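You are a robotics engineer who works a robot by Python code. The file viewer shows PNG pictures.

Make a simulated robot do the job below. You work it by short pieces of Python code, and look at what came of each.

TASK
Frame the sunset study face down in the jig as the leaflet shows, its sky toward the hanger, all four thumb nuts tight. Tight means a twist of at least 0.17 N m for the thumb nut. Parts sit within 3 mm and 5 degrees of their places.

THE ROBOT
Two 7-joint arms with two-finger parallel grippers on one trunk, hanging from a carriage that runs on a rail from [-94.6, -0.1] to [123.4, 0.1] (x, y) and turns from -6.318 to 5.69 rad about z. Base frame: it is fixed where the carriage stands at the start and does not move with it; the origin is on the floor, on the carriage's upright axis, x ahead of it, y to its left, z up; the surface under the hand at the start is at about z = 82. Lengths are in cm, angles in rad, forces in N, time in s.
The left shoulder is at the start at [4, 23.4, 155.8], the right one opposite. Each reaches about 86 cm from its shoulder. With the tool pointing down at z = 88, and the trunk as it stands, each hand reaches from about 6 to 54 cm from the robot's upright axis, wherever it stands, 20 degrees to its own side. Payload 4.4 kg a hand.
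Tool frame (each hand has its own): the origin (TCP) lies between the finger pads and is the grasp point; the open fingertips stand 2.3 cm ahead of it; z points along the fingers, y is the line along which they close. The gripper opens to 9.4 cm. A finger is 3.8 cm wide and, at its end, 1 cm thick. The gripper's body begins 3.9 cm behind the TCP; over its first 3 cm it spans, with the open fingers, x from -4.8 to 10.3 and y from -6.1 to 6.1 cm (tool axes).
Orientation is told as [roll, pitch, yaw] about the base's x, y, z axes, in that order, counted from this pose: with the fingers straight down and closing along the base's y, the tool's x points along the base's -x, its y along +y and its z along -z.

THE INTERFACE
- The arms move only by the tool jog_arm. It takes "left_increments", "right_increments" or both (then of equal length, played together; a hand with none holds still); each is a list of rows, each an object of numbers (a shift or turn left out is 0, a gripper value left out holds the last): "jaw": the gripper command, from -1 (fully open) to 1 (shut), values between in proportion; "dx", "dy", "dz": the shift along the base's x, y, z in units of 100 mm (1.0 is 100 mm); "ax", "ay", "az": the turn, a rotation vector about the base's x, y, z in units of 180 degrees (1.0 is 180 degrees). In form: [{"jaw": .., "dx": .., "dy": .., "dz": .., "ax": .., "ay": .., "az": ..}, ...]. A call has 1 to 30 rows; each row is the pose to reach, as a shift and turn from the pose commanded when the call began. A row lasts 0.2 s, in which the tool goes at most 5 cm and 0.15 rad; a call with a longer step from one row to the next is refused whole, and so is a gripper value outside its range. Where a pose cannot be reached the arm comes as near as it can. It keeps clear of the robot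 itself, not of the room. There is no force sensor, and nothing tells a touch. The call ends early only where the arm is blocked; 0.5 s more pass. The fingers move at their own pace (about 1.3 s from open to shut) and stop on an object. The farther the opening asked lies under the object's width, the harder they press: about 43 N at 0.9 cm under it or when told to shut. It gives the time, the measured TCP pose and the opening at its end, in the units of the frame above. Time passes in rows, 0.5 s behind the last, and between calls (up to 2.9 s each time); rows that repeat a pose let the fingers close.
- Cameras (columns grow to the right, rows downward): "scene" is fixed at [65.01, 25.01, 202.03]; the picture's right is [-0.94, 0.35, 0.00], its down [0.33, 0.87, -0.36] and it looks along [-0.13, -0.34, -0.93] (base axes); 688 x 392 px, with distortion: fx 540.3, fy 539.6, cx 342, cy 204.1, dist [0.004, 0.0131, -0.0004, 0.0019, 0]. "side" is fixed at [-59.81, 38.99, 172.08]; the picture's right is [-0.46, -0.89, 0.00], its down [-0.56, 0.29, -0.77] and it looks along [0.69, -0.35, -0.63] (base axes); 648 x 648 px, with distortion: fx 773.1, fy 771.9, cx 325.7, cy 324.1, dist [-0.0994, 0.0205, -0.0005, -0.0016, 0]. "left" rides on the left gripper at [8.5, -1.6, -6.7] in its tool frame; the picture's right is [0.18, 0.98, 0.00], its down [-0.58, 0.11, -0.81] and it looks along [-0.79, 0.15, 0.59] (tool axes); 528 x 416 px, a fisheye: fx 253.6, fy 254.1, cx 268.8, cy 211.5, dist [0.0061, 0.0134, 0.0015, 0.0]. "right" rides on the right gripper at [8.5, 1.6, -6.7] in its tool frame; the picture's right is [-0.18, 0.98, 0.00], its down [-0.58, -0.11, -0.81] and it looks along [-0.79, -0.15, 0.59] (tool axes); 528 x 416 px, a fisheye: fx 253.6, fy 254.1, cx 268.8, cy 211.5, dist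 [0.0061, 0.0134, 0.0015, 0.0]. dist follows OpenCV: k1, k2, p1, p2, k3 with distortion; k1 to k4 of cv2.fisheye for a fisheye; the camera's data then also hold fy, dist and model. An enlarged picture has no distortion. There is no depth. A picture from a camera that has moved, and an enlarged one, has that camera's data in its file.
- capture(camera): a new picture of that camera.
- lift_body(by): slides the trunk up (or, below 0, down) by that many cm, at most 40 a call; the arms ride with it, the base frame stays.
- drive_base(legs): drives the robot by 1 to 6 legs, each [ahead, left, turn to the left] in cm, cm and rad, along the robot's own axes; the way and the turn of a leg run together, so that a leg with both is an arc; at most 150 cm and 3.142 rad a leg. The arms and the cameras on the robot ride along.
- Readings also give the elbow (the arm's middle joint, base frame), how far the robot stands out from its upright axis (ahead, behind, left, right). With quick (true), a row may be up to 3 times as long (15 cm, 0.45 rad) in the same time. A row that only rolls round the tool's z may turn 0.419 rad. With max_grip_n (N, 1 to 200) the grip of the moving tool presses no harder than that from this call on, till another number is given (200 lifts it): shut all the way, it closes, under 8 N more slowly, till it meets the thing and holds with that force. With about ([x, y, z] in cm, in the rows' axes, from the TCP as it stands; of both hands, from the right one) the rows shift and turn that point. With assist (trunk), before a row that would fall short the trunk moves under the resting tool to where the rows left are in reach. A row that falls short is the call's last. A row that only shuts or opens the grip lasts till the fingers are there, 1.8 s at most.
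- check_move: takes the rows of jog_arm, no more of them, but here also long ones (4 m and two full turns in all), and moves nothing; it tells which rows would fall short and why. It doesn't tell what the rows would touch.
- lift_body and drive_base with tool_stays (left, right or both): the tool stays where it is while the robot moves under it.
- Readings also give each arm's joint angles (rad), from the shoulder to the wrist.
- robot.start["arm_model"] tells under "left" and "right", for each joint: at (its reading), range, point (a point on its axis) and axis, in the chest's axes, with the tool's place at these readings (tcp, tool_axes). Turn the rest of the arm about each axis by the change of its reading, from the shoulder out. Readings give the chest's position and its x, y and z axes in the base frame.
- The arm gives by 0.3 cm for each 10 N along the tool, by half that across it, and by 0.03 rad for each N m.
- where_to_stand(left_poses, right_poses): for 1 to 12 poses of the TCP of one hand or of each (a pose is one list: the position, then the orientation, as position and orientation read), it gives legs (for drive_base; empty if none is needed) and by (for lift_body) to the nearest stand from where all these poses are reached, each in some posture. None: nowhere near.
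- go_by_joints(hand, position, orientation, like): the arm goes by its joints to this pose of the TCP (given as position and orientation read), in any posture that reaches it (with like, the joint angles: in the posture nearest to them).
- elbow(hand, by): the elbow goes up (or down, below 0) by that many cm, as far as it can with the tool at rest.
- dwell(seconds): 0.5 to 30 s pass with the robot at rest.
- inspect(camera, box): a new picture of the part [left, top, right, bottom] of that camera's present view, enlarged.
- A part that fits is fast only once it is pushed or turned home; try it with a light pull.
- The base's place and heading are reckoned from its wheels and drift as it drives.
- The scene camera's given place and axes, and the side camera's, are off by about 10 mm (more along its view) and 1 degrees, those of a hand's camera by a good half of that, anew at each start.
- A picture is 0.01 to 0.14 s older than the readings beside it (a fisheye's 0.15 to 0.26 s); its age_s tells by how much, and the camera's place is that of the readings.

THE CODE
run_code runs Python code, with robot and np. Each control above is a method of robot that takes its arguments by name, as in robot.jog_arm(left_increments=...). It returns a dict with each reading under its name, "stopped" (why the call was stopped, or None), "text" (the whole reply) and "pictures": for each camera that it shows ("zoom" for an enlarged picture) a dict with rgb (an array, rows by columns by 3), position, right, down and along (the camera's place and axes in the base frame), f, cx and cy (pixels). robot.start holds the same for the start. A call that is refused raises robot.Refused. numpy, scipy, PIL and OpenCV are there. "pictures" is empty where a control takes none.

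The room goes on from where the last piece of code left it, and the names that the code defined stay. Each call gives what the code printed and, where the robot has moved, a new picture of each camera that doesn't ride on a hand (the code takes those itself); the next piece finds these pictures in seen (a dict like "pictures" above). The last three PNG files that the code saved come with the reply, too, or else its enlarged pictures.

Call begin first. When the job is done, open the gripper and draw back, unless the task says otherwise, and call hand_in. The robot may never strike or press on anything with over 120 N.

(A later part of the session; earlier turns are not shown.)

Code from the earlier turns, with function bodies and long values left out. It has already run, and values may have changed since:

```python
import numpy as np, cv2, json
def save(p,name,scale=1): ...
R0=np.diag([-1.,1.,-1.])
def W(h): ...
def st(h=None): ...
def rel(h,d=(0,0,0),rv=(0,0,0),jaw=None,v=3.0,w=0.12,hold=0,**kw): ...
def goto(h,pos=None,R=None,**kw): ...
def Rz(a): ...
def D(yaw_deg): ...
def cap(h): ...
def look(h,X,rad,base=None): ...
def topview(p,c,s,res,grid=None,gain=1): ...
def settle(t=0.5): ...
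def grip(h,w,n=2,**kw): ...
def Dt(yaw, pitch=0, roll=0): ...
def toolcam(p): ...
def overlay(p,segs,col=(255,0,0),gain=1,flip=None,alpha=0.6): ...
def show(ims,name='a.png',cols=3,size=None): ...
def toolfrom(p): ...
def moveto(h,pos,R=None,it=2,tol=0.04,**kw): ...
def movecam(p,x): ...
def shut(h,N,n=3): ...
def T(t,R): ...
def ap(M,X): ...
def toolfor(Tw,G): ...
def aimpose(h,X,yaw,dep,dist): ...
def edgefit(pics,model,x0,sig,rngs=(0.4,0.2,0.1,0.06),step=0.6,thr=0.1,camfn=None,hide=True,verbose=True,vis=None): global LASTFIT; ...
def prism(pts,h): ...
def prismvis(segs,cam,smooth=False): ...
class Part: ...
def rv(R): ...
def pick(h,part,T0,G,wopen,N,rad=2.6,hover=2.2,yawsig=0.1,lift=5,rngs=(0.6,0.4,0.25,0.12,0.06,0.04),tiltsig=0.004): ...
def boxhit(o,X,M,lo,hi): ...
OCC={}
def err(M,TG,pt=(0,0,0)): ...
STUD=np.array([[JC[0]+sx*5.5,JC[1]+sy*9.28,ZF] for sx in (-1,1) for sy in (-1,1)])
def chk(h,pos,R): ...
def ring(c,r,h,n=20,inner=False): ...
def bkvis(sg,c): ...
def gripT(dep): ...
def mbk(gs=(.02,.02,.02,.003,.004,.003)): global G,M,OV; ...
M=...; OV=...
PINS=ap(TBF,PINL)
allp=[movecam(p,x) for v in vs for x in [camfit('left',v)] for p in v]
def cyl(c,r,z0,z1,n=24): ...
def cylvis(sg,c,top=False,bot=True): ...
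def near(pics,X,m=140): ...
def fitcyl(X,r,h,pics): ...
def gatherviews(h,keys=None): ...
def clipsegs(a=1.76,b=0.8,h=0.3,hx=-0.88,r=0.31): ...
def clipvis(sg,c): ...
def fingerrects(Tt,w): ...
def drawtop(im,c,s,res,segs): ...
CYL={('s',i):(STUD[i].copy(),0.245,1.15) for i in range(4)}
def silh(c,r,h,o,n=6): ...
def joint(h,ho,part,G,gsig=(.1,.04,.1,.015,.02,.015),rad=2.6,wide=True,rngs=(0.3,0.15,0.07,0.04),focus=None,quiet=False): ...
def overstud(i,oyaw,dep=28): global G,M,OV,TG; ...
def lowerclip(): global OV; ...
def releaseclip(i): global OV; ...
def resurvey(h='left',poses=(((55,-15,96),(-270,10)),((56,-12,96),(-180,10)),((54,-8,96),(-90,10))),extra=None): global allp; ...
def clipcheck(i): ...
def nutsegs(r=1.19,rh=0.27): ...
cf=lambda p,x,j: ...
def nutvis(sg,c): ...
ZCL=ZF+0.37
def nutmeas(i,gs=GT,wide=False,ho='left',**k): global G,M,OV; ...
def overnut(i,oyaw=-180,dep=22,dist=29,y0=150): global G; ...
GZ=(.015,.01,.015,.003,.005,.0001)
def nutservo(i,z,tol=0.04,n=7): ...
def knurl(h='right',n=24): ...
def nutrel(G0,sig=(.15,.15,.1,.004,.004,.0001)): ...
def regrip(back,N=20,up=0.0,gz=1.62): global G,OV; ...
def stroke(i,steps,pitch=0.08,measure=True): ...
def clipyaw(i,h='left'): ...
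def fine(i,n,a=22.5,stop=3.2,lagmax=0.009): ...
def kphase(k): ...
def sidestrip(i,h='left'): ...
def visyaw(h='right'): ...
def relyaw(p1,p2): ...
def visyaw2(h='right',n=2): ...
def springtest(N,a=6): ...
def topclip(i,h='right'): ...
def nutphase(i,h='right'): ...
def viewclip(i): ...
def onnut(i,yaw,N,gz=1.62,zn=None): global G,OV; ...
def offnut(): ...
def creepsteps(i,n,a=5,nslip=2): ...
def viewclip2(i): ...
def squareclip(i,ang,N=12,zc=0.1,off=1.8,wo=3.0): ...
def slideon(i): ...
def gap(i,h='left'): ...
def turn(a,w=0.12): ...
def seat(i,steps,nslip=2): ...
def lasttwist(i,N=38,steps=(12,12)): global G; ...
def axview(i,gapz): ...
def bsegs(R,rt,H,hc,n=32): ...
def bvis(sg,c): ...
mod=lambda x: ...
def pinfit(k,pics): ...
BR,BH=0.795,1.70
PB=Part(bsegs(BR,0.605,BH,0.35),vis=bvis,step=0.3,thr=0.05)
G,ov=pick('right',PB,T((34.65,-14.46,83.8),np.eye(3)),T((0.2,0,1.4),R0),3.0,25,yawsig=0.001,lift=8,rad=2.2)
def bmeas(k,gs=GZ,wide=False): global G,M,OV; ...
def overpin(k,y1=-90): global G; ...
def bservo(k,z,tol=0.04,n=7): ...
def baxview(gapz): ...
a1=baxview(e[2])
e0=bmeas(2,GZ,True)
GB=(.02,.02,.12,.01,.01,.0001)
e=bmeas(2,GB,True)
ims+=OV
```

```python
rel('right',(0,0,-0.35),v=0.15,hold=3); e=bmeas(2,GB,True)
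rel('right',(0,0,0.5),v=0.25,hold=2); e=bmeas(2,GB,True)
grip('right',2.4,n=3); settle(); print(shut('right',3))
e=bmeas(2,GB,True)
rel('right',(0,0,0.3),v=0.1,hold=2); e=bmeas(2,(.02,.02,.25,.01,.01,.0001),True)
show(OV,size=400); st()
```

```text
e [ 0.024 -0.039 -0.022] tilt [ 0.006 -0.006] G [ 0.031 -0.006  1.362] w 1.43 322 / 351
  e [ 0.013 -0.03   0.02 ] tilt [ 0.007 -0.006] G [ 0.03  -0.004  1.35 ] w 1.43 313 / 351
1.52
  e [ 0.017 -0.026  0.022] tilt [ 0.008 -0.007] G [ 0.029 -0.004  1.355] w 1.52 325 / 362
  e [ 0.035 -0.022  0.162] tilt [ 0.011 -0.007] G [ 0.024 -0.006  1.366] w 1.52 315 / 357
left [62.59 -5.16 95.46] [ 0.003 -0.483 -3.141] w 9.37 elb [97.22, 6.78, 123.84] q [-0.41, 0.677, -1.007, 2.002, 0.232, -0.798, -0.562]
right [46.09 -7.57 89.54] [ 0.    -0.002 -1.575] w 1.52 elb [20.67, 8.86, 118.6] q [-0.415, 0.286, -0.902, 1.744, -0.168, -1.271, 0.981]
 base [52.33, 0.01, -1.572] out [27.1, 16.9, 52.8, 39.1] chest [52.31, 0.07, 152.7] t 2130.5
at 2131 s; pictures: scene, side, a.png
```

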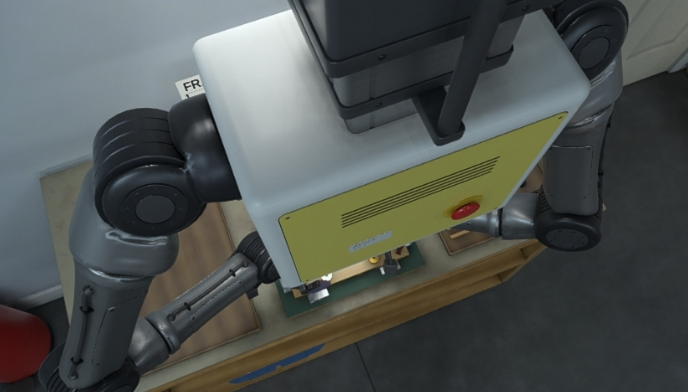

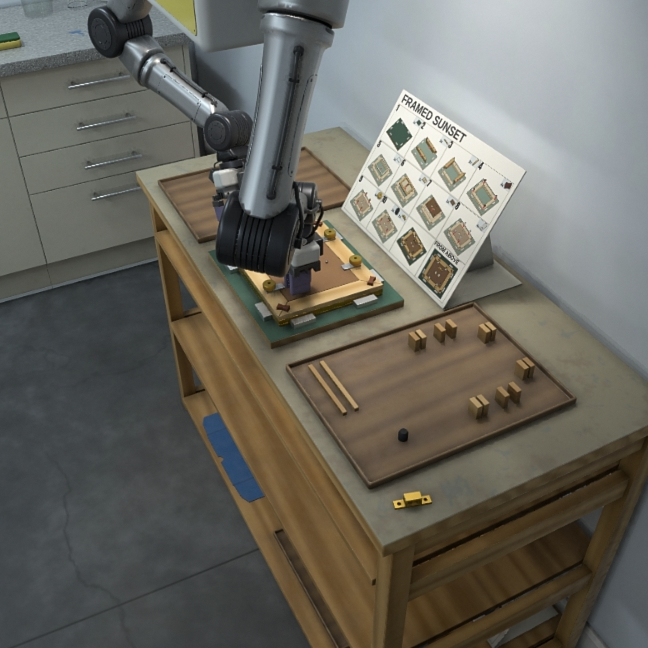

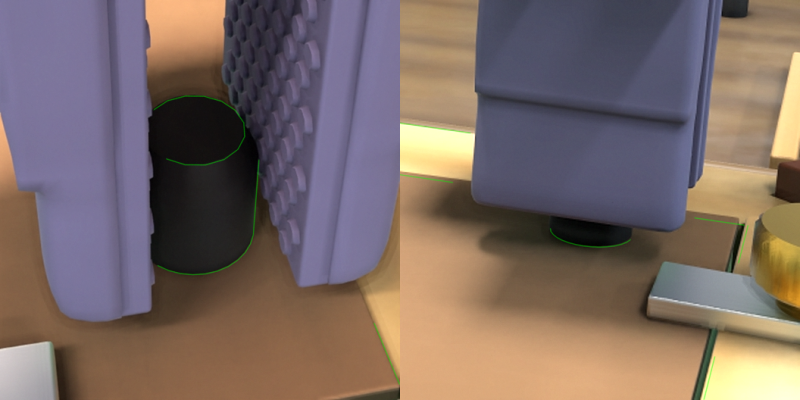

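```python
rel('right',(0,0,-0.35),v=0.12,hold=2); e=bmeas(2,GB,True)
grip('right',3.0,n=3); settle(); rel('right',(0,0,4),v=1,hold=1); grip('right',9.42,max_grip_n=25)
z=look('left',np.r_[PINS[2,:2],87],4); z2=look('right',np.r_[PINS[2,:2],87],4)
show([overlay(z,np.zeros((0,2,3)),gain=1.3),overlay(z2,np.zeros((0,2,3)),gain=1.3)],size=450)
```

```text
e [ 0.044 -0.004  0.021] tilt [ 0.012 -0.006] G [ 0.023 -0.003  1.366] w 1.52 328 / 361
at 2136 s; pictures: scene, side, a.png
```

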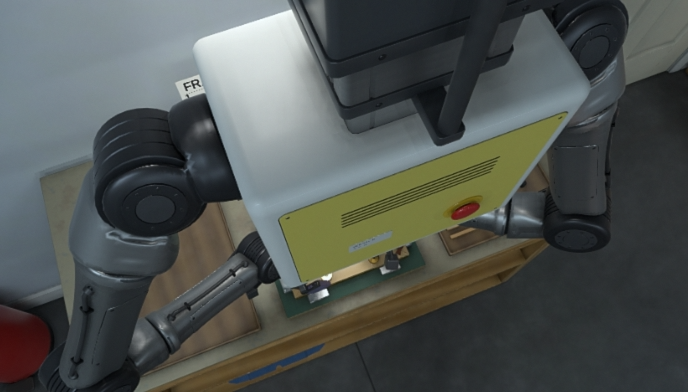

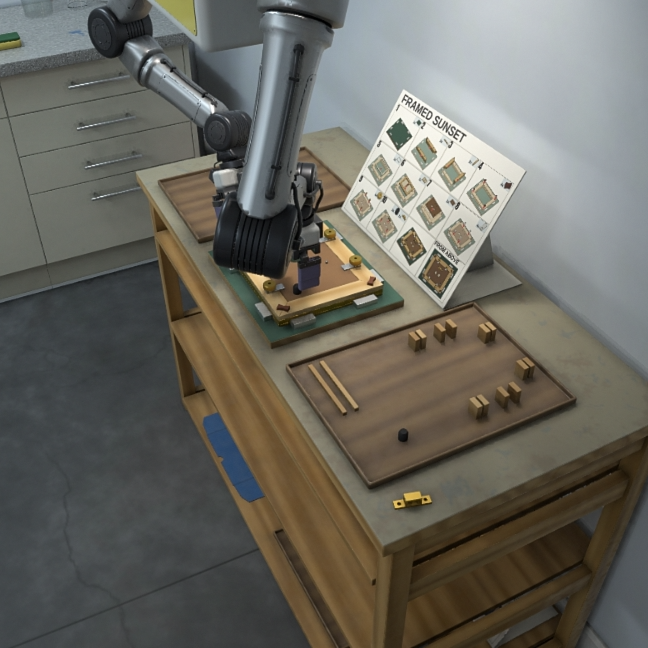

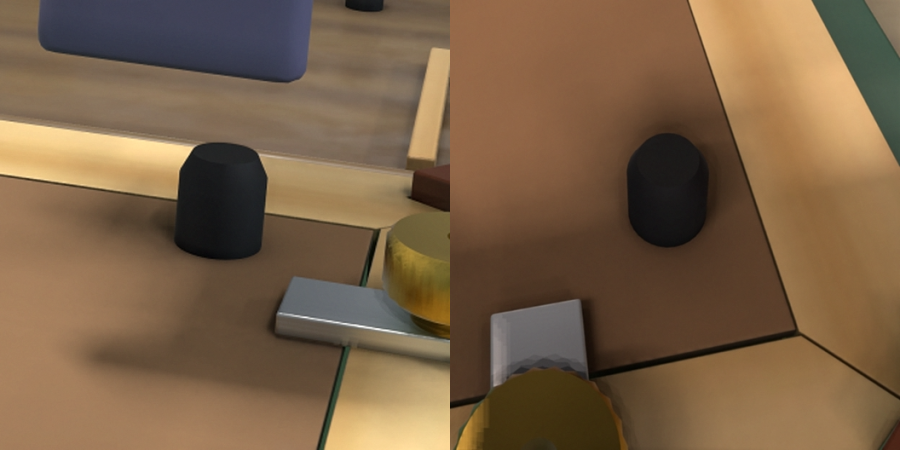

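```python
CYL.pop(('p',2)); OCC['b2']=(T(np.r_[PINS[2,:2],86.38],np.eye(3)),(-.85,-.85,0),(.85,.85,1.75))
to,R=aimpose('left',np.r_[PINS[3,:2],87.3],-180,20,29); goto('left',to+[0,0,2],R)
goto('right',(30,-8,96),D(-60)); goto('right',(8.3,-8,93),D(-90))
G,ov=pick('right',PB,T((8.3,-8.0,84.3),Rz(-np.pi/2)),T((0,0,1.4),R0),3.2,25,yawsig=0.001,lift=8,rad=2.2)
show(ov,size=350); st()
```

```text
pre [ 8.228 -8.129 84.341] [ 0.001  0.    -1.571] 41 / 41
 d [ 0.116  0.057 -0.715] [-0.004 -0.    -0.002] 37 / 37
 d [ 0.083 -0.02  -0.064] [ 0.007 -0.003 -0.002] 37 / 37
 w 1.43
 w 1.43
 in hand [-0.015  0.013  1.509] [ 0.001  0.009 -0.   ] 19 / 19
left [78.99 -5.07 97.48] [ 0.    -0.49  -3.141] w 9.37 elb [108.35, 2.69, 135.18] q [-0.433, 1.122, -1.0, 2.037, 0.471, -0.429, -0.6]
right [ 7.95 -8.18 93.81] [-0.005 -0.003 -1.569] w 1.43 elb [-4.95, 3.45, 137.47] q [-0.609, 1.166, -0.667, 1.834, 0.4, -0.644, 0.918]
 base [52.33, 0.01, -1.572] out [27.1, 10.3, 64.0, 65.0] chest [52.3, 0.07, 152.7] t 2153.1
at 2153 s; pictures: scene, side, a.png
```

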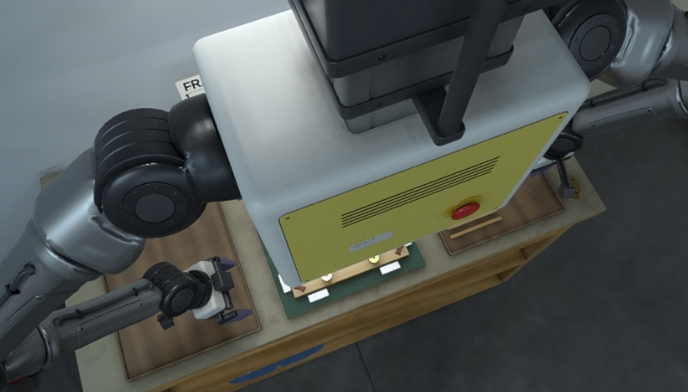

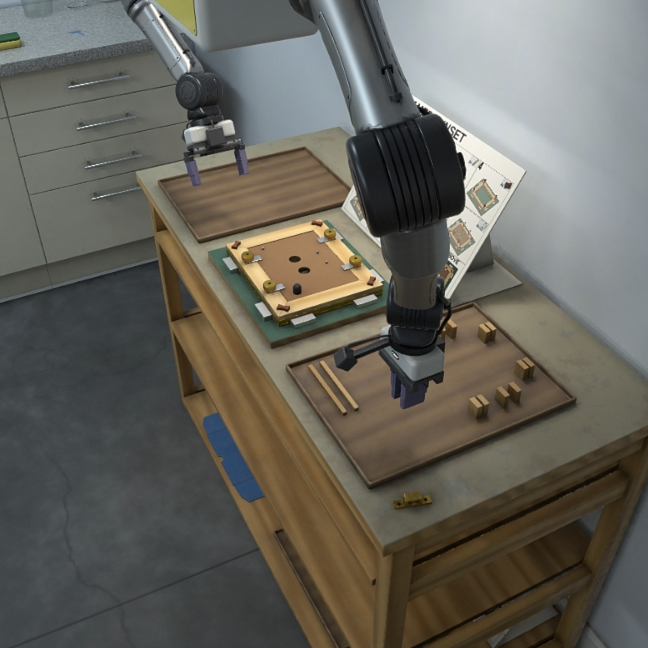

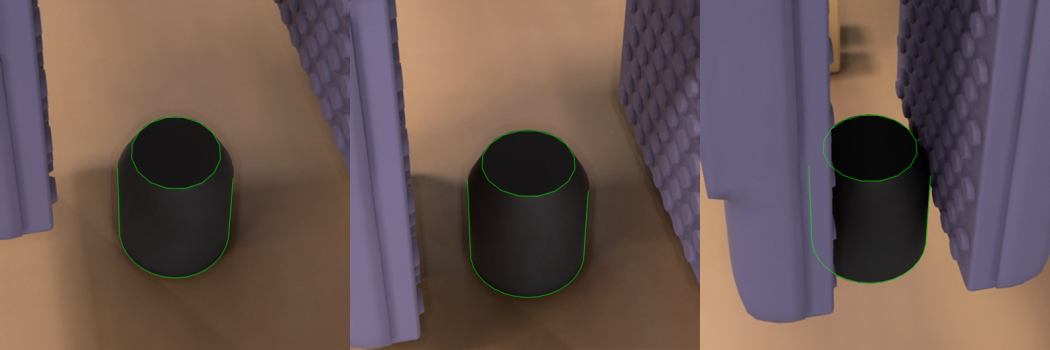

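```python
goto('right',(35,-9,96),D(-45)); goto('right',(58,-9,96),D(0))
o=overpin(3)
def bservo(k,z,tol=0.045,n=7):
    for j in range(n):
        e=bmeas(k,GZ,True)
        if np.abs(e[:2]).max()<tol and e[2]<z+0.13: break
        d=np.array([0,0,z])-e
        if np.linalg.norm(d[:2])<0.2: d[:2]*=0.75
        if abs(d[2])<0.08: d[2]=0
        if j<n-1: rel('right',d,v=0.4,hold=2)
    return e
e=bservo(3,1.05); a1=baxview(e[2])
show([a1]+OV,size=400); st()
```

```text
obs [78.989 -5.103 95.482]
  e [-0.049  0.035  1.272] tilt [-0.002 -0.001] G [0.062 0.024 1.441] w 1.43 245 / 339
  e [-0.111 -0.004  1.195] tilt [-0.004 -0.   ] G [0.06  0.022 1.442] w 1.43 273 / 359
  e [-0.113 -0.006  1.194] tilt [-0.003  0.   ] G [0.057 0.022 1.444] w 1.43 273 / 359
  e [ 0.008 -0.004  1.117] tilt [-0.003  0.001] G [0.059 0.022 1.442] w 1.43 275 / 362
left [79.16 -5.11 95.33] [ 0.    -0.49  -3.141] w 9.37 elb [107.88, 2.69, 133.86] q [-0.389, 1.084, -1.04, 1.962, 0.506, -0.4, -0.642]
right [62.44 -7.54 90.62] [ 0.001 -0.004 -1.572] w 1.43 elb [35.6, 7.76, 117.41] q [-0.365, -0.105, -0.976, 1.44, -0.372, -1.33, 1.03]
 base [52.33, 0.01, -1.572] out [27.1, 15.7, 63.3, 29.7] chest [52.47, -0.01, 152.61] t 2164.8
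at 2165 s; pictures: scene, side, a.png
```

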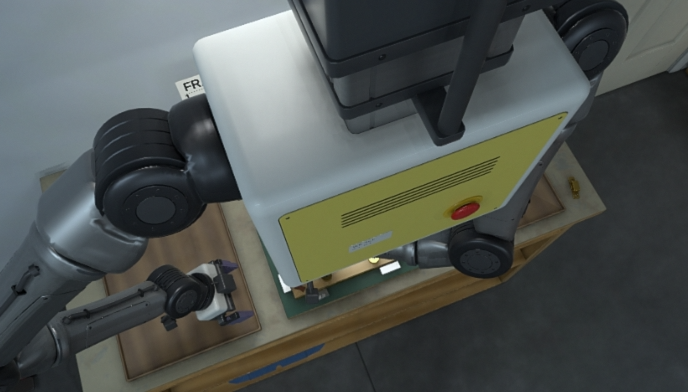

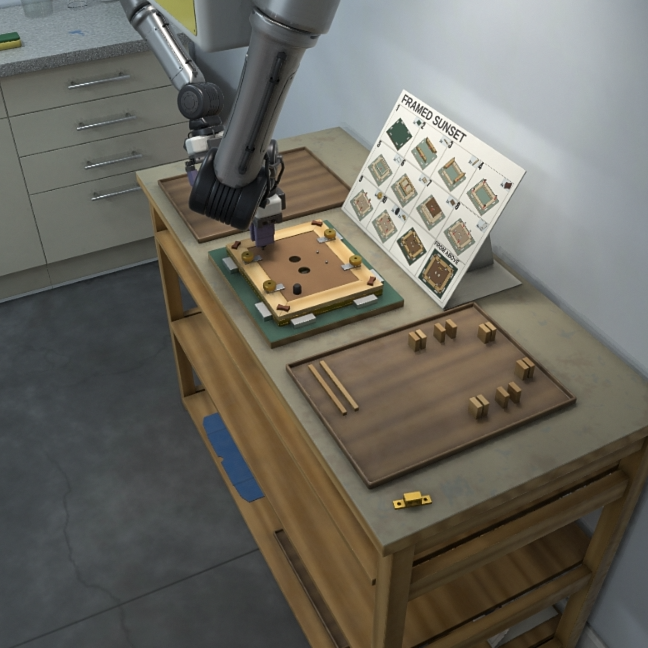

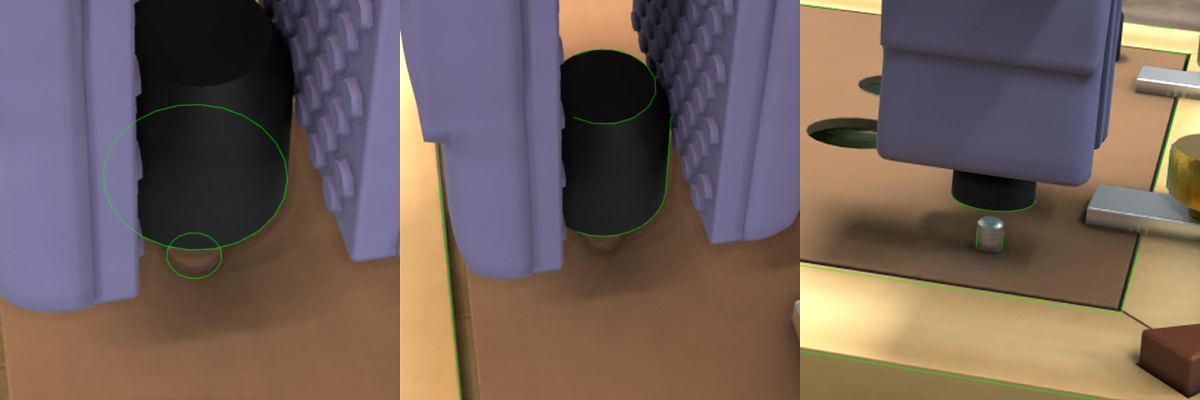

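```python
rel('right',(0,0,-0.4),v=0.2,hold=2); e=bmeas(3,GZ,True); ims=[OV[1]]
if np.abs(e[:2]).max()>0.09: e=bservo(3,0.75,tol=0.06,n=4)
rel('right',(0,0,0.33-e[2]),v=0.2,hold=2); e=bmeas(3,GB,True); ims+=[OV[1]]
if e[2]<0.47 and abs(G[2,3]-1.44)<0.08:
    rel('right',(-0.5*e[0],-0.5*e[1],-e[2]-0.1),v=0.15,hold=2); e=bmeas(3,GB,True)
    rel('right',(0,0,-0.45),v=0.15,hold=3); e=bmeas(3,GB,True); ims+=[OV[1]]
show(ims,size=400); st()
```

```text
e [-0.006  0.015  0.751] tilt [-0.002  0.002] G [0.058 0.022 1.445] w 1.43 272 / 355
  e [0.015 0.008 0.284] tilt [0.001 0.003] G [0.053 0.026 1.452] w 1.43 277 / 343
  e [0.008 0.003 0.056] tilt [0.002 0.005] G [0.053 0.016 1.446] w 1.43 271 / 339
  e [ 0.016 -0.008  0.026] tilt [0.001 0.005] G [0.053 0.013 1.4  ] w 1.43 267 / 341
left [79.03 -5.16 95.29] [ 0.    -0.49  -3.141] w 9.37 elb [107.57, 2.29, 133.66] q [-0.389, 1.084, -1.04, 1.96, 0.506, -0.4, -0.644]
right [62.55 -7.56 89.53] [-0.001 -0.004 -1.572] w 1.43 elb [35.67, 7.23, 117.34] q [-0.353, -0.113, -0.97, 1.393, -0.37, -1.297, 1.037]
 base [52.33, 0.01, -1.572] out [27.1, 15.3, 63.2, 29.8] chest [52.45, -0.01, 152.61] t 2169.2
at 2169 s; pictures: scene, side, a.png
```

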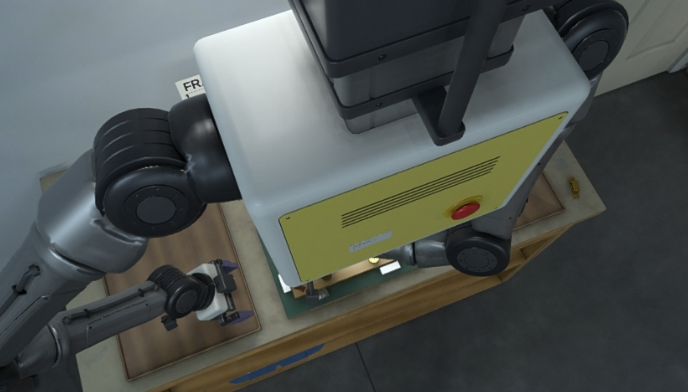

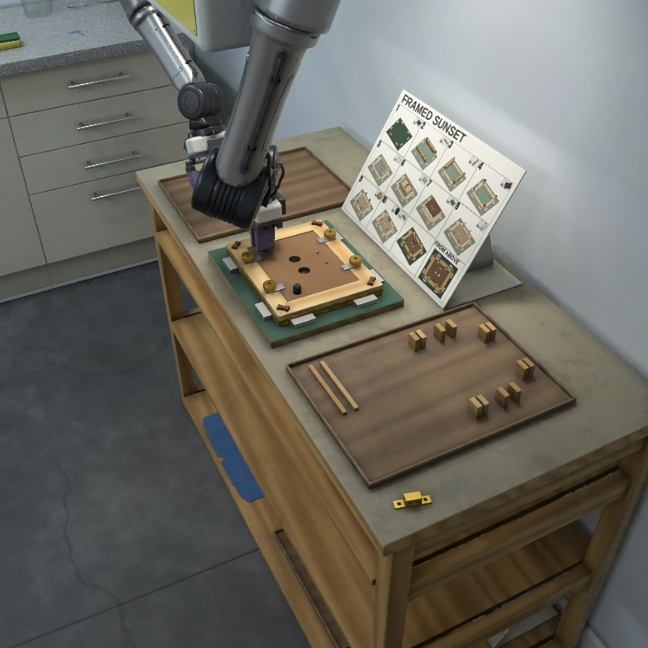

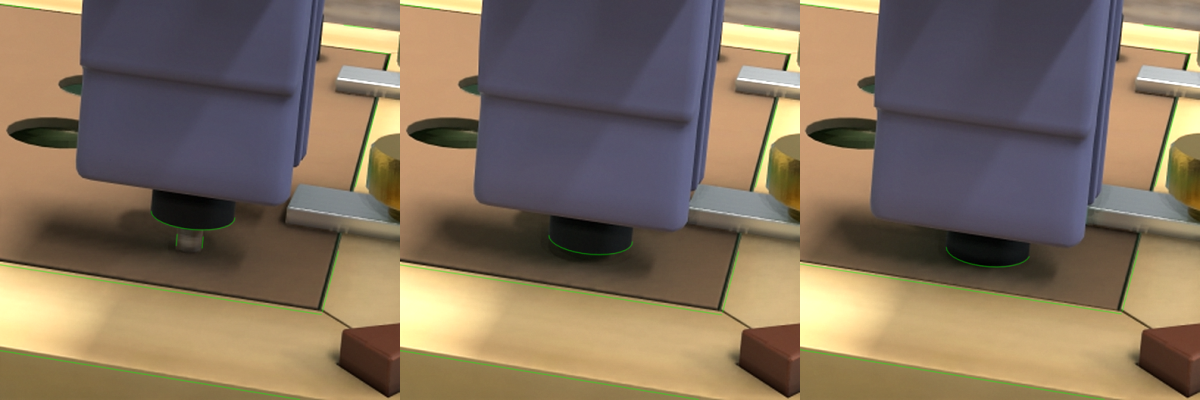

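```python
rel('right',(0,0,-0.15),v=0.15,hold=3); e=bmeas(3,GB,True)
rel('right',(0,0,0.5),v=0.25,hold=2); e=bmeas(3,GB,True)
grip('right',2.4,n=3); settle(); print(shut('right',3))
e=bmeas(3,GB,True); ims=[OV[1]]
rel('right',(0,0,0.25),v=0.1,hold=2); e=bmeas(3,(.02,.02,.25,.01,.01,.0001),True); ims+=[OV[1]]
rel('right',(0,0,-0.3),v=0.12,hold=2); e=bmeas(3,GB,True); ims+=[OV[1]]
show(ims,size=400); st()
```

```text
e [ 0.019 -0.018  0.027] tilt [0.003 0.001] G [0.048 0.013 1.307] w 1.42 267 / 334
  e [-0.036  0.017  0.062] tilt [ 0.007 -0.002] G [0.05  0.013 1.252] w 1.44 260 / 327
1.52
  e [-0.025  0.007  0.081] tilt [ 0.004 -0.006] G [0.039 0.027 1.212] w 1.52 279 / 347
  e [-0.038  0.01   0.17 ] tilt [ 0.006 -0.007] G [0.027 0.023 1.227] w 1.51 272 / 340
  e [-0.023 -0.009  0.06 ] tilt [ 0.007 -0.002] G [0.032 0.022 1.221] w 1.51 271 / 337
left [79.   -5.11 95.31] [ 0.    -0.49  -3.141] w 9.37 elb [107.69, 2.3, 133.55] q [-0.389, 1.084, -1.04, 1.96, 0.506, -0.4, -0.644]
right [62.42 -7.56 89.38] [ 0.002  0.    -1.574] w 1.51 elb [35.89, 7.22, 117.5] q [-0.354, -0.112, -0.967, 1.391, -0.367, -1.288, 1.033]
 base [52.33, 0.01, -1.572] out [27.1, 15.3, 63.3, 29.8] chest [52.47, 0.0, 152.61] t 2177.2
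at 2177 s; pictures: scene, side, a.png
```

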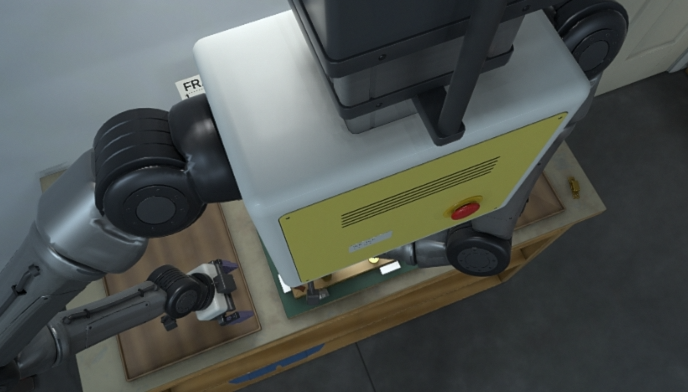

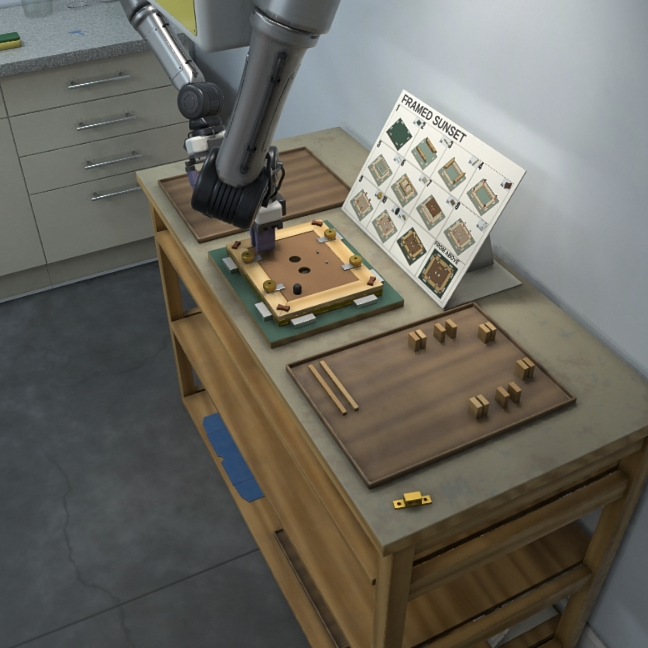

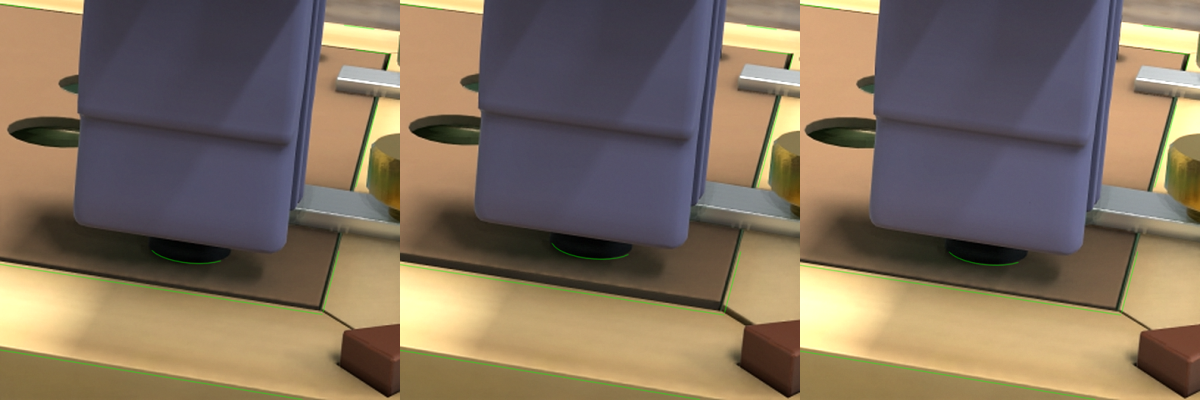

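```python
grip('right',2.8,n=3); settle(); rel('right',(0,0,5),v=1,hold=1); grip('right',9.42,max_grip_n=25)
CYL.pop(('p',3)); OCC['b3']=(T(np.r_[PINS[3,:2],86.38],np.eye(3)),(-.85,-.85,0),(.85,.85,1.75))
zl=look('left',np.r_[PINS[3,:2],87],4)
goto('right',(30,-6,97),D(-90)); H0=np.array([-3.2,-2.9,82.8]); zh=[]
for pos,o in (((-3.2,-4,90),(-90,5)),((-3.2,-2.9,90),(-180,0)),((-2,-2.9,90),(-90,0)),((-3.2,-2.9,90),(0,0))):
    goto('right',pos,Dt(*o)); settle(); zh.append(look('right',H0,3.6))
show([overlay(z,np.zeros((0,2,3)),gain=1.3) for z in [zl]+zh[:2]+zh[3:]],size=450); st()
save(np.hstack([topview(z,np.array([-3.2,-2.9,82.35]),4,50,1,1.3) for z in (zh[0],zh[1],zh[3])]),'b.png',1)
```

```text
left [79.15 -5.19 95.4 ] [ 0.    -0.49  -3.141] w 9.37 elb [107.37, 2.14, 133.5] q [-0.387, 1.084, -1.04, 1.958, 0.508, -0.4, -0.644]
right [-3.2  -2.76 90.02] [0.    0.    0.004] w 9.42 elb [-5.99, -1.29, 138.75] q [-0.257, 1.265, -1.264, 1.457, 0.213, -0.187, -0.302]
 base [52.33, 0.01, -1.572] out [27.1, 9.4, 63.3, 67.2] chest [52.42, 0.09, 152.72] t 2199.2
at 2199 s; pictures: scene, side, a.png, b.png
```

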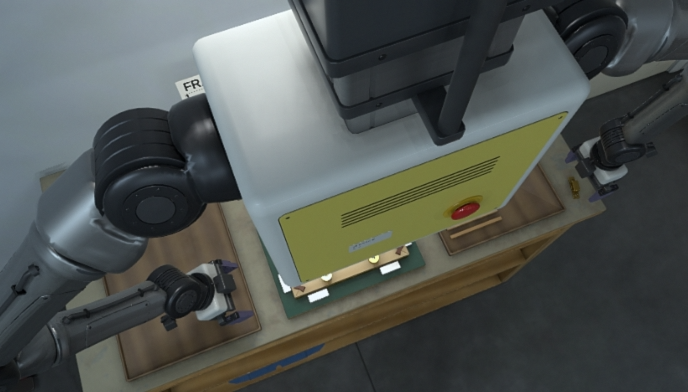

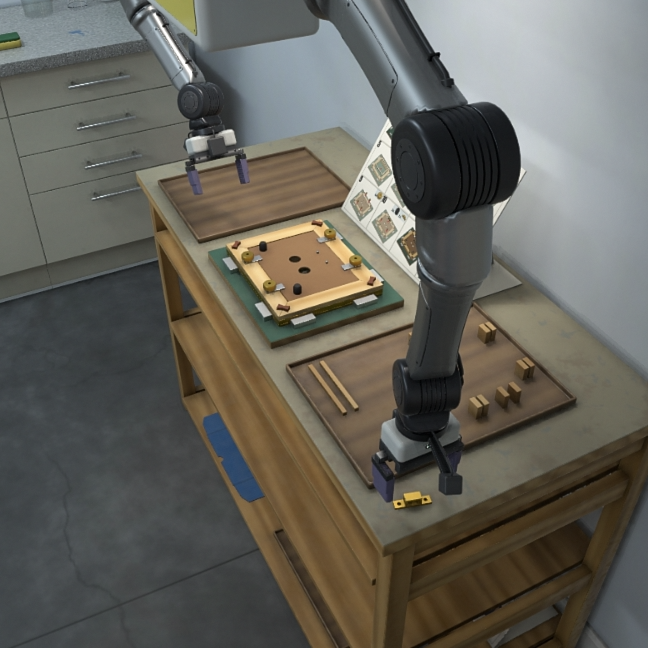

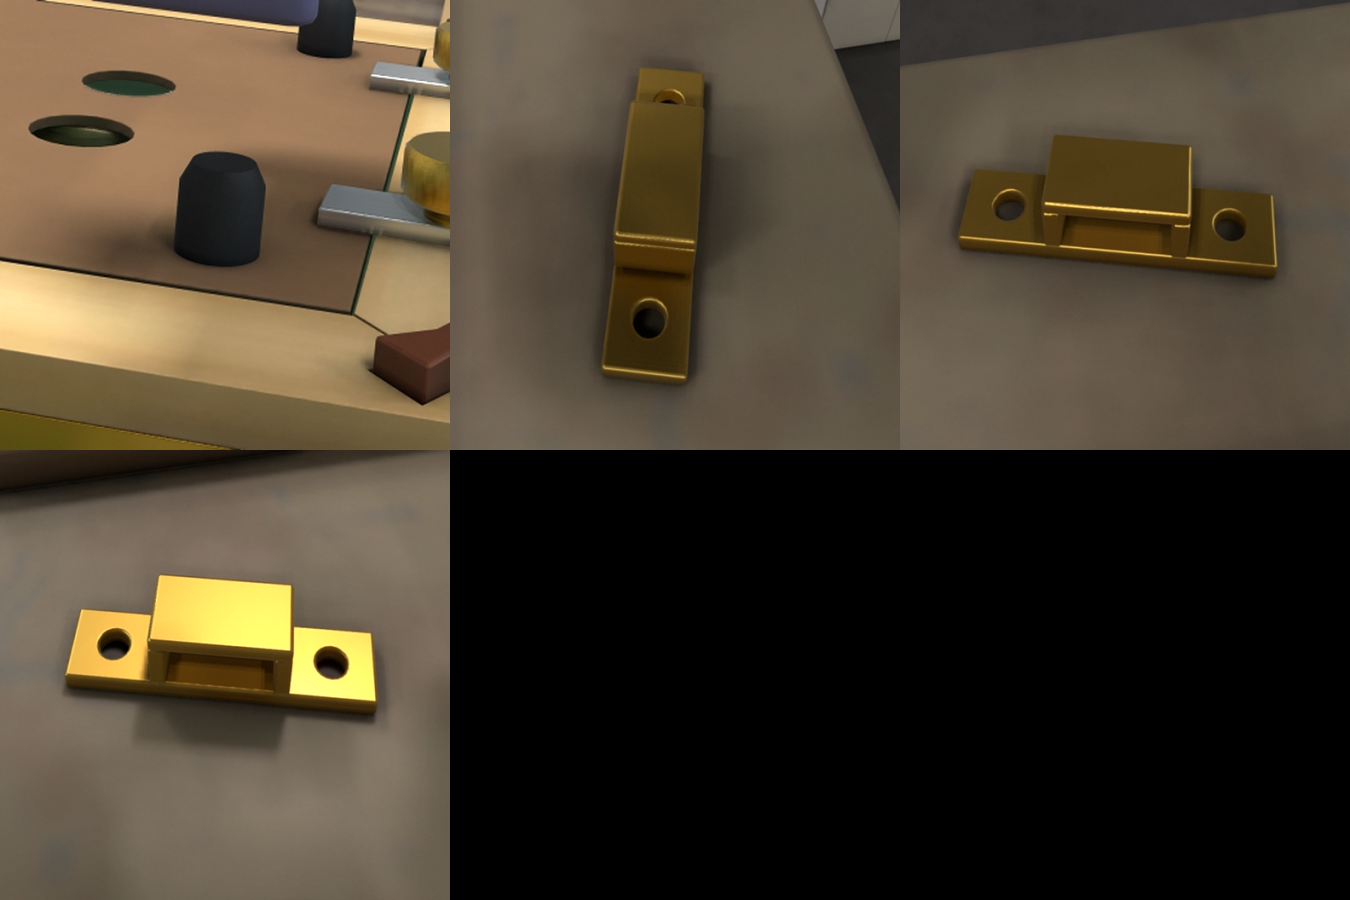

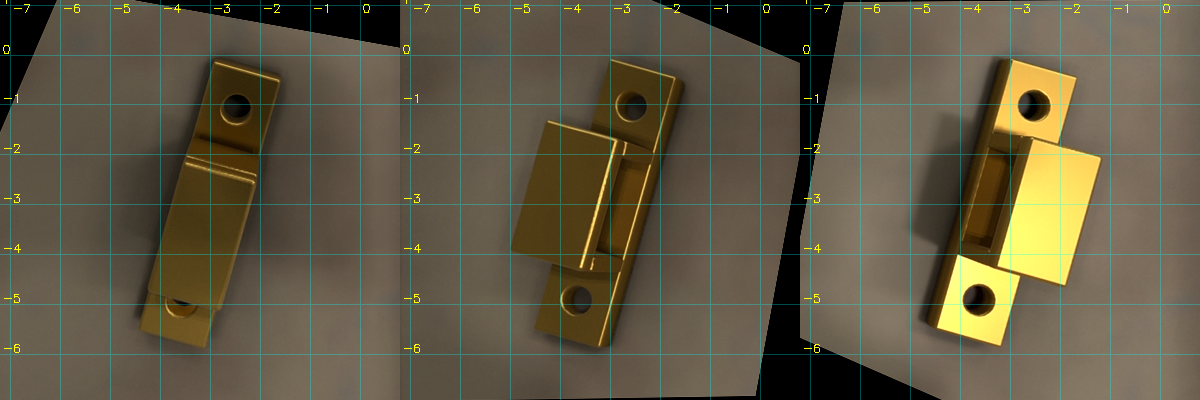

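```python
def rectp(a,b): return [(-a,-b),(a,-b),(a,b),(-a,b)]
def hsegs(L,Wd,t,bl,bh,hs,hr):
    pl=prism(rectp(L,Wd),t)+[0,0,t]; br=prism(rectp(bl,Wd),bh-t)+[0,0,bh]
    holes=np.concatenate([ring((s*hs,0),hr,0.1,12)[:12]+[0,0,t] for s in (-1,1)])
    ends=np.array([[[s*bl,q*Wd,t],[s*L,q*Wd,t]] for s in (-1,1) for q in (-1,1)])
    return np.concatenate([pl,br,holes,ends])
def hvis(sg,c):
    v=np.r_[prismvis(sg[:12],c),prismvis(sg[12:24],c),np.ones(28,bool)]
    v[[0,2]]=False; v[[16,18]]=False
    # hide what lies behind the bridge
    o=sg[12:16,0].mean(0); ex=sg[12,1]-sg[12,0]; ey=sg[13,1]-sg[13,0]; ez=sg[20,0]-sg[20,1]
    Mb=T(o,np.stack([ex/np.linalg.norm(ex),ey/np.linalg.norm(ey),ez/np.linalg.norm(ez)],1)); hi=np.array([np.linalg.norm(ex)/2-0.03,np.linalg.norm(ey)/2-0.03,-0.03]); lo=-hi; lo[2]=-np.linalg.norm(ez)+0.03
    for a in (0.25,0.75): 
        hid=boxhit(c,sg[:,0]*(1-a)+sg[:,1]*a,Mb,lo,hi); hid[12:24]=False; v&=~hid
    return v
mod=lambda x:ap(T(x[:3],Rz(x[3])),hsegs(*x[4:11]))
pp=[zh[0],zh[1],zh[2],zh[3]]
cfn=lambda p,x,j:movecam(p,np.r_[0,0,0,x[11+3*j:14+3*j]])
x=edgefit(pp,mod,[-3.1,-2.97,82.1,np.radians(74.2),2.8,0.7,0.3,1.25,1.4,2.0,0.3]+[0]*12,[.2,.2,.03,.05,.1,.1,.05,.1,.2,.05,.05]+[.05]*12,camfn=cfn,vis=lambda p,x:hvis(mod(x),p['position']),step=0.3,thr=0.06,rngs=(0.3,0.2,0.1,0.05))
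XH=x
show([overlay(cfn(p,x,j),mod(x)[hvis(mod(x),p['position'])],col=(0,255,0),gain=1.3) for j,p in enumerate(pp) if j!=2],size=450)
```

```text
fit n 377 inl 322 med 0.008 x [-3.083 -3.001 82.161  1.296  2.818  0.69   0.024  1.258  1.344  2.027  0.298 -0.041  0.067 -0.012] sd [0.026 0.026 0.026 0.001 0.007 0.003 0.011 0.005 0.012 0.006 0.004 0.026 0.027 0.032]
at 2199 s; pictures: a.png
```

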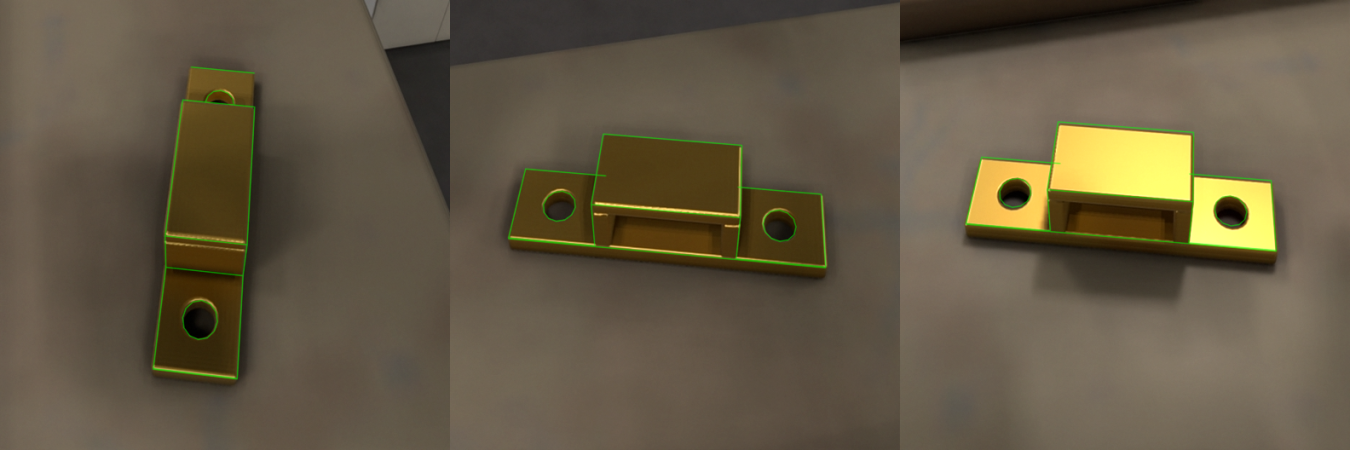

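```python
x0=XH.copy(); x0[2]=81.95; x0[6]=0.3; x0[8]=1.62; x0[9]=2.007
x=edgefit(pp,mod,x0,[.2,.2,.1,.05,.1,.1,.03,.1,.1,.003,.05]+[.05]*12,camfn=cfn,vis=lambda p,x:hvis(mod(x),p['position']),step=0.3,thr=0.06,rngs=(0.1,0.07,0.05,0.04))
XH=x
show([overlay(cfn(p,x,j),mod(x)[hvis(mod(x),p['position'])],col=(0,255,0),gain=1.3) for j,p in enumerate(pp) if j!=2],size=450)
```

```text
fit n 383 inl 346 med 0.007 x [-3.072 -2.979 81.923  1.296  2.812  0.693  0.329  1.247  1.629  2.009  0.295 -0.042  0.061 -0.024] sd [0.025 0.026 0.039 0.001 0.007 0.003 0.012 0.005 0.013 0.003 0.003 0.026 0.027 0.033]
at 2199 s; pictures: a.png
```

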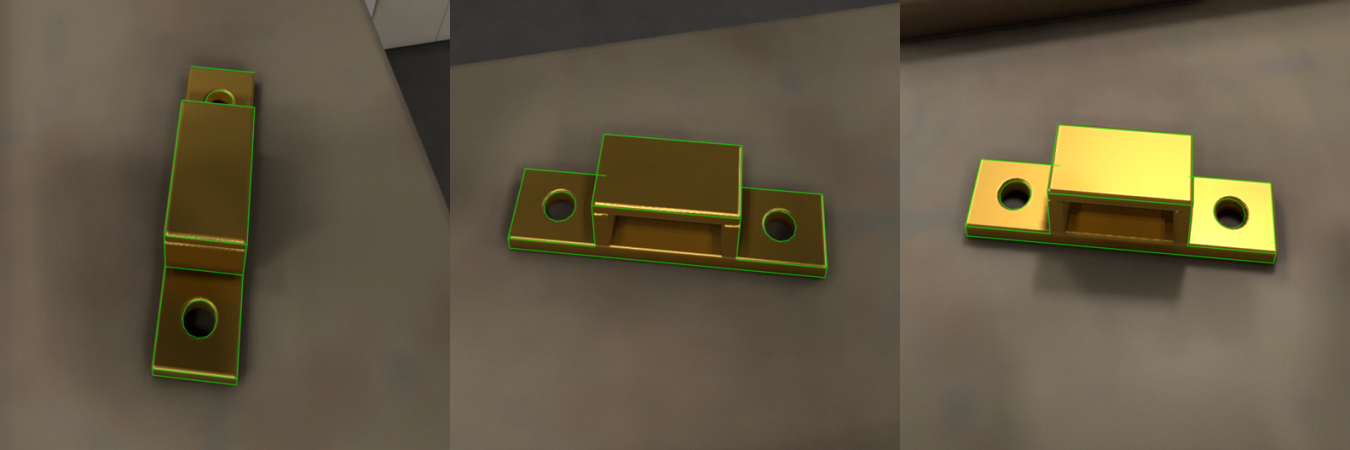

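```python
PH=Part(hsegs(2.81,0.695,0.32,1.25,1.62,2.009,0.295),vis=hvis,step=0.3,thr=0.06); PH.focus=(0,0,0.5)
goto('right',(-3.1,-3,91),D(-60)); goto('right',(-3.1,-3,91),D(-105.7))
G,ov=pick('right',PH,T((-3.07,-2.98,82.0),Rz(1.296-np.pi)),T((0,0,3.0),R0),3.2,25,yawsig=0.05,lift=8,rad=3.4,rngs=(0.3,0.2,0.12,0.08,0.05,0.04))
show(ov,size=400); st()
```

```text
pre [-3.062 -2.917 81.957] [ 0.     0.003 -1.844] 98 / 107
 d [ 0.109  0.069 -0.857] [ 0.001  0.002 -0.004] 75 / 85
 d [-0.109 -0.194  0.058] [-0.001  0.001 -0.001] 98 / 106
 d [ 0.085 -0.021 -0.039] [ 0.003 -0.001 -0.003] 98 / 106
 w 1.33
 w 1.33
 in hand [0.025 0.003 2.922] [ 0.001 -0.004  0.002] 39 / 43
left [79.15 -5.19 95.39] [ 0.    -0.49  -3.141] w 9.37 elb [107.37, 2.14, 133.5] q [-0.387, 1.084, -1.042, 1.958, 0.508, -0.398, -0.644]
right [-2.99 -3.08 93.17] [-0.005  0.    -1.843] w 1.33 elb [-6.23, 3.88, 140.88] q [-0.789, 1.236, -0.562, 1.578, 0.653, -0.311, 0.927]
 base [52.33, 0.01, -1.572] out [27.1, 10.8, 63.3, 65.2] chest [52.42, 0.09, 152.72] t 2215.3
at 2215 s; pictures: scene, side, a.png
```

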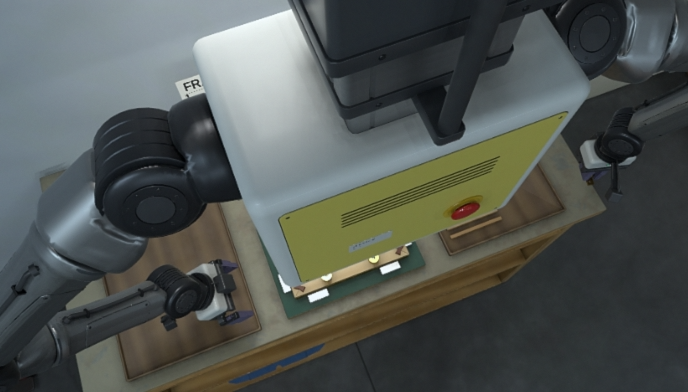

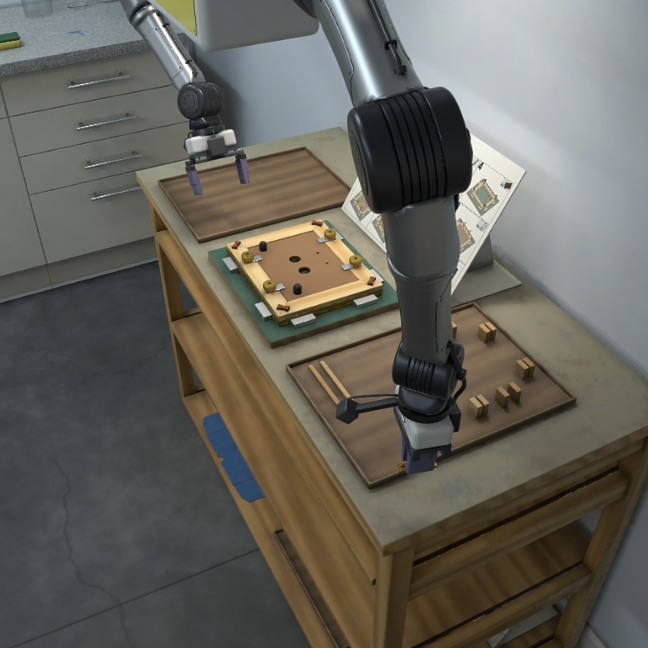

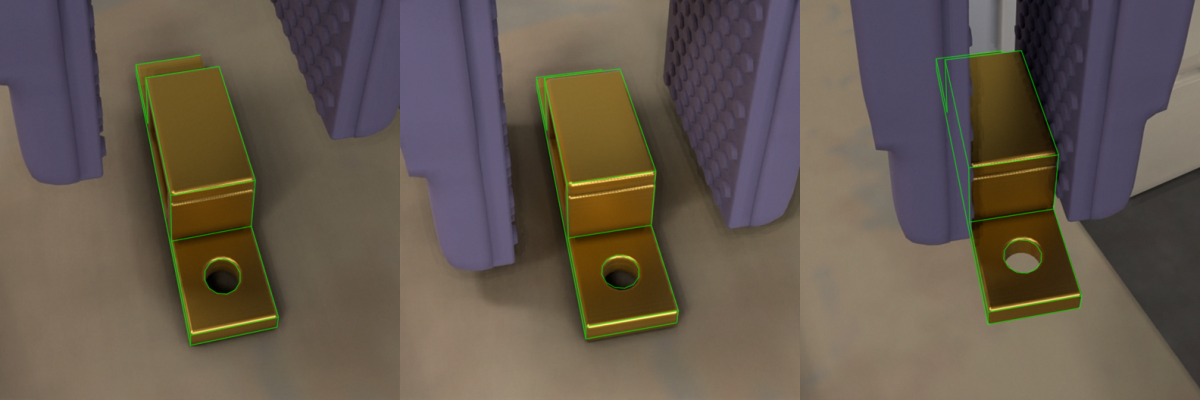

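```python
goto('right',(18,-10,97),D(-60))
goto('left',(66,-12,98),D(-200))
resurvey(poses=(((54.3,-15,95),(-270,10)),((55,-16,95),(-180,10)),((54.3,-14,95),(-90,10))),extra=PINS[:2]+[0,0,0.3])
for k in range(2):
    x,o=pinfit(k,allp); PINS[k,:2]=x[:2]; CYL[('p',k)]=(np.r_[PINS[k,:2],86.38],0.248,0.45)
for i in range(4): OCC['n%d'%i]=(T(np.r_[STUD[i][:2],ZCL],np.eye(3)),(-1.25,-1.25,0),(1.25,1.25,1.45))
HC=np.r_[PINS[:2,:2].mean(0),86.38]; dv=PINS[1]-PINS[0]; HY=np.arctan2(dv[1],dv[0]); print(HC,HY,np.linalg.norm(dv[:2]))
to,R=aimpose('left',HC+[0,0,0.8],-90,20,29); print(to); chk('left',to,R) if False else None
goto('left',to,R); st()
b=cap('left'); show([b['rgb']])
```

```text
inl 461 / 478
far [ -0.009 -10.875  86.409] yaw -0.0007
near [-0.052 10.8   86.409] yaw -3.1353
mx [-13.458  -0.009  86.409] yaw -1.5713
px [13.442 -0.006 86.409] yaw 1.5727
[ 48.843 -21.521  48.81   -3.294  59.853 -21.528  59.82   -3.225]
0 [ 52.214 -16.892  86.384   0.247] 3 46 / 52 [0.006 0.006 0.016 0.005]
1 [ 56.231 -16.897  86.385   0.246] 3 50 / 53 [0.005 0.005 0.016 0.005]
[ 54.222 -16.895  86.38 ] -0.0010498158792643841 4.01684041867999
[51.807 -0.345 95.362]
left [51.92 -0.21 95.49] [-0.006 -0.496 -1.563] w 9.37 elb [73.93, 23.39, 127.45] q [-0.895, 0.005, -0.74, 1.724, -1.157, -0.806, 1.18]
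right [17.86 -9.85 96.7 ] [ 0.001 -0.001 -1.051] w 1.33 elb [-2.73, 3.92, 134.55] q [-0.522, 1.066, -0.726, 2.063, 0.295, -0.958, 0.497]
 base [52.33, 0.01, -1.572] out [27.1, 32.1, 30.5, 63.5] chest [52.33, 0.02, 152.58] t 2231.2
at 2231 s; pictures: scene, side, a.png
```

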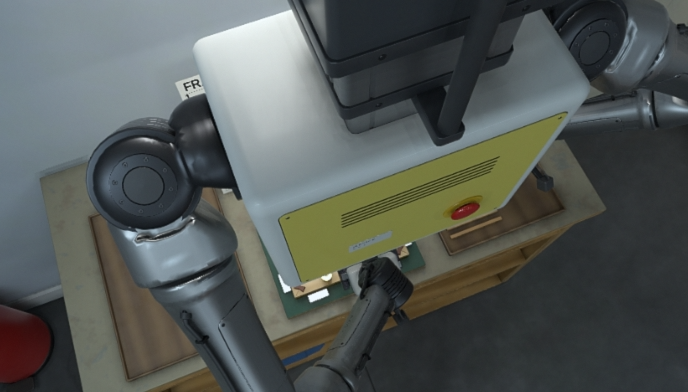

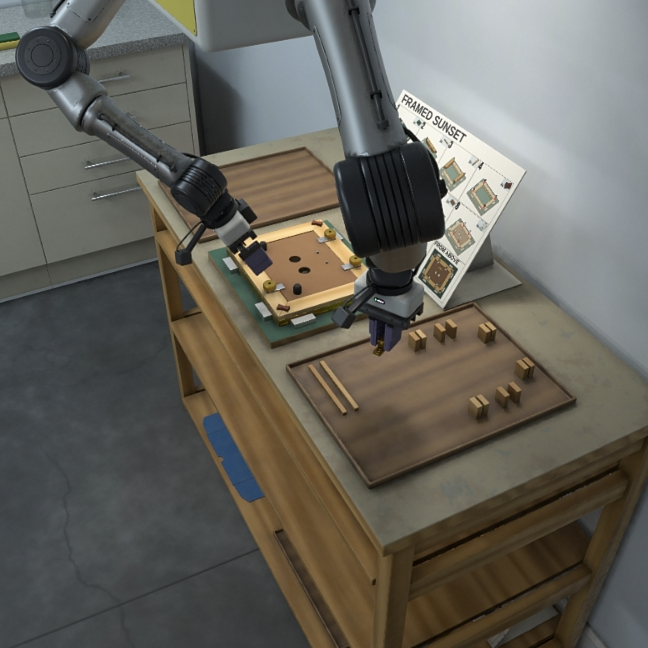

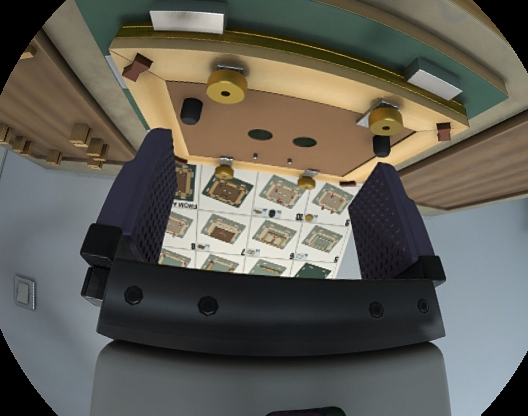

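```python
TH=T(HC,Rz(HY))
goto('right',(38,-18,96),D(0))
t,R=toolfor(TH,G); goto('right',t+[0,0,5],R); moveto('right',t+[0,0,1.5],R,it=1,v=1); settle()
def hmeas(gs=GZ,wide=True):
    global M,G,OV
    M,G,OV=joint('right','left',PH,G,gs,wide=wide,rad=3.5,quiet=True,focus=HC+[0,0,0.9]); e,r=err(M,TH,(0,0,0))
    print('  e',e,'r',r,'G',G[:3,3],rv(G[:3,:3]@R0.T),'w %.2f'%W('right'),LASTFIT['inl'],'/',LASTFIT['n']); return e,r
e,r=hmeas((.08,.03,.08,.008,.015,.008))
show(OV,size=528); st()
```

```text
e [-0.201 -0.065  1.27 ] r [-0.003  0.019  0.002] G [0.087 0.019 2.887] [ 0.004  0.012 -0.   ] w 1.33 295 / 438
left [51.96 -0.18 95.47] [-0.003 -0.491 -1.564] w 9.37 elb [73.92, 23.91, 127.49] q [-0.895, 0.005, -0.738, 1.724, -1.154, -0.808, 1.176]
right [ 54.24 -16.89  90.64] [0.002 0.008 0.   ] w 1.33 elb [24.63, -6.55, 115.57] q [0.045, 0.199, -1.258, 1.574, 0.105, -1.407, -0.325]
 base [52.33, 0.01, -1.572] out [27.1, 32.1, 30.5, 35.0] chest [52.33, 0.04, 152.58] t 2236.8
at 2237 s; pictures: scene, side, a.png
```

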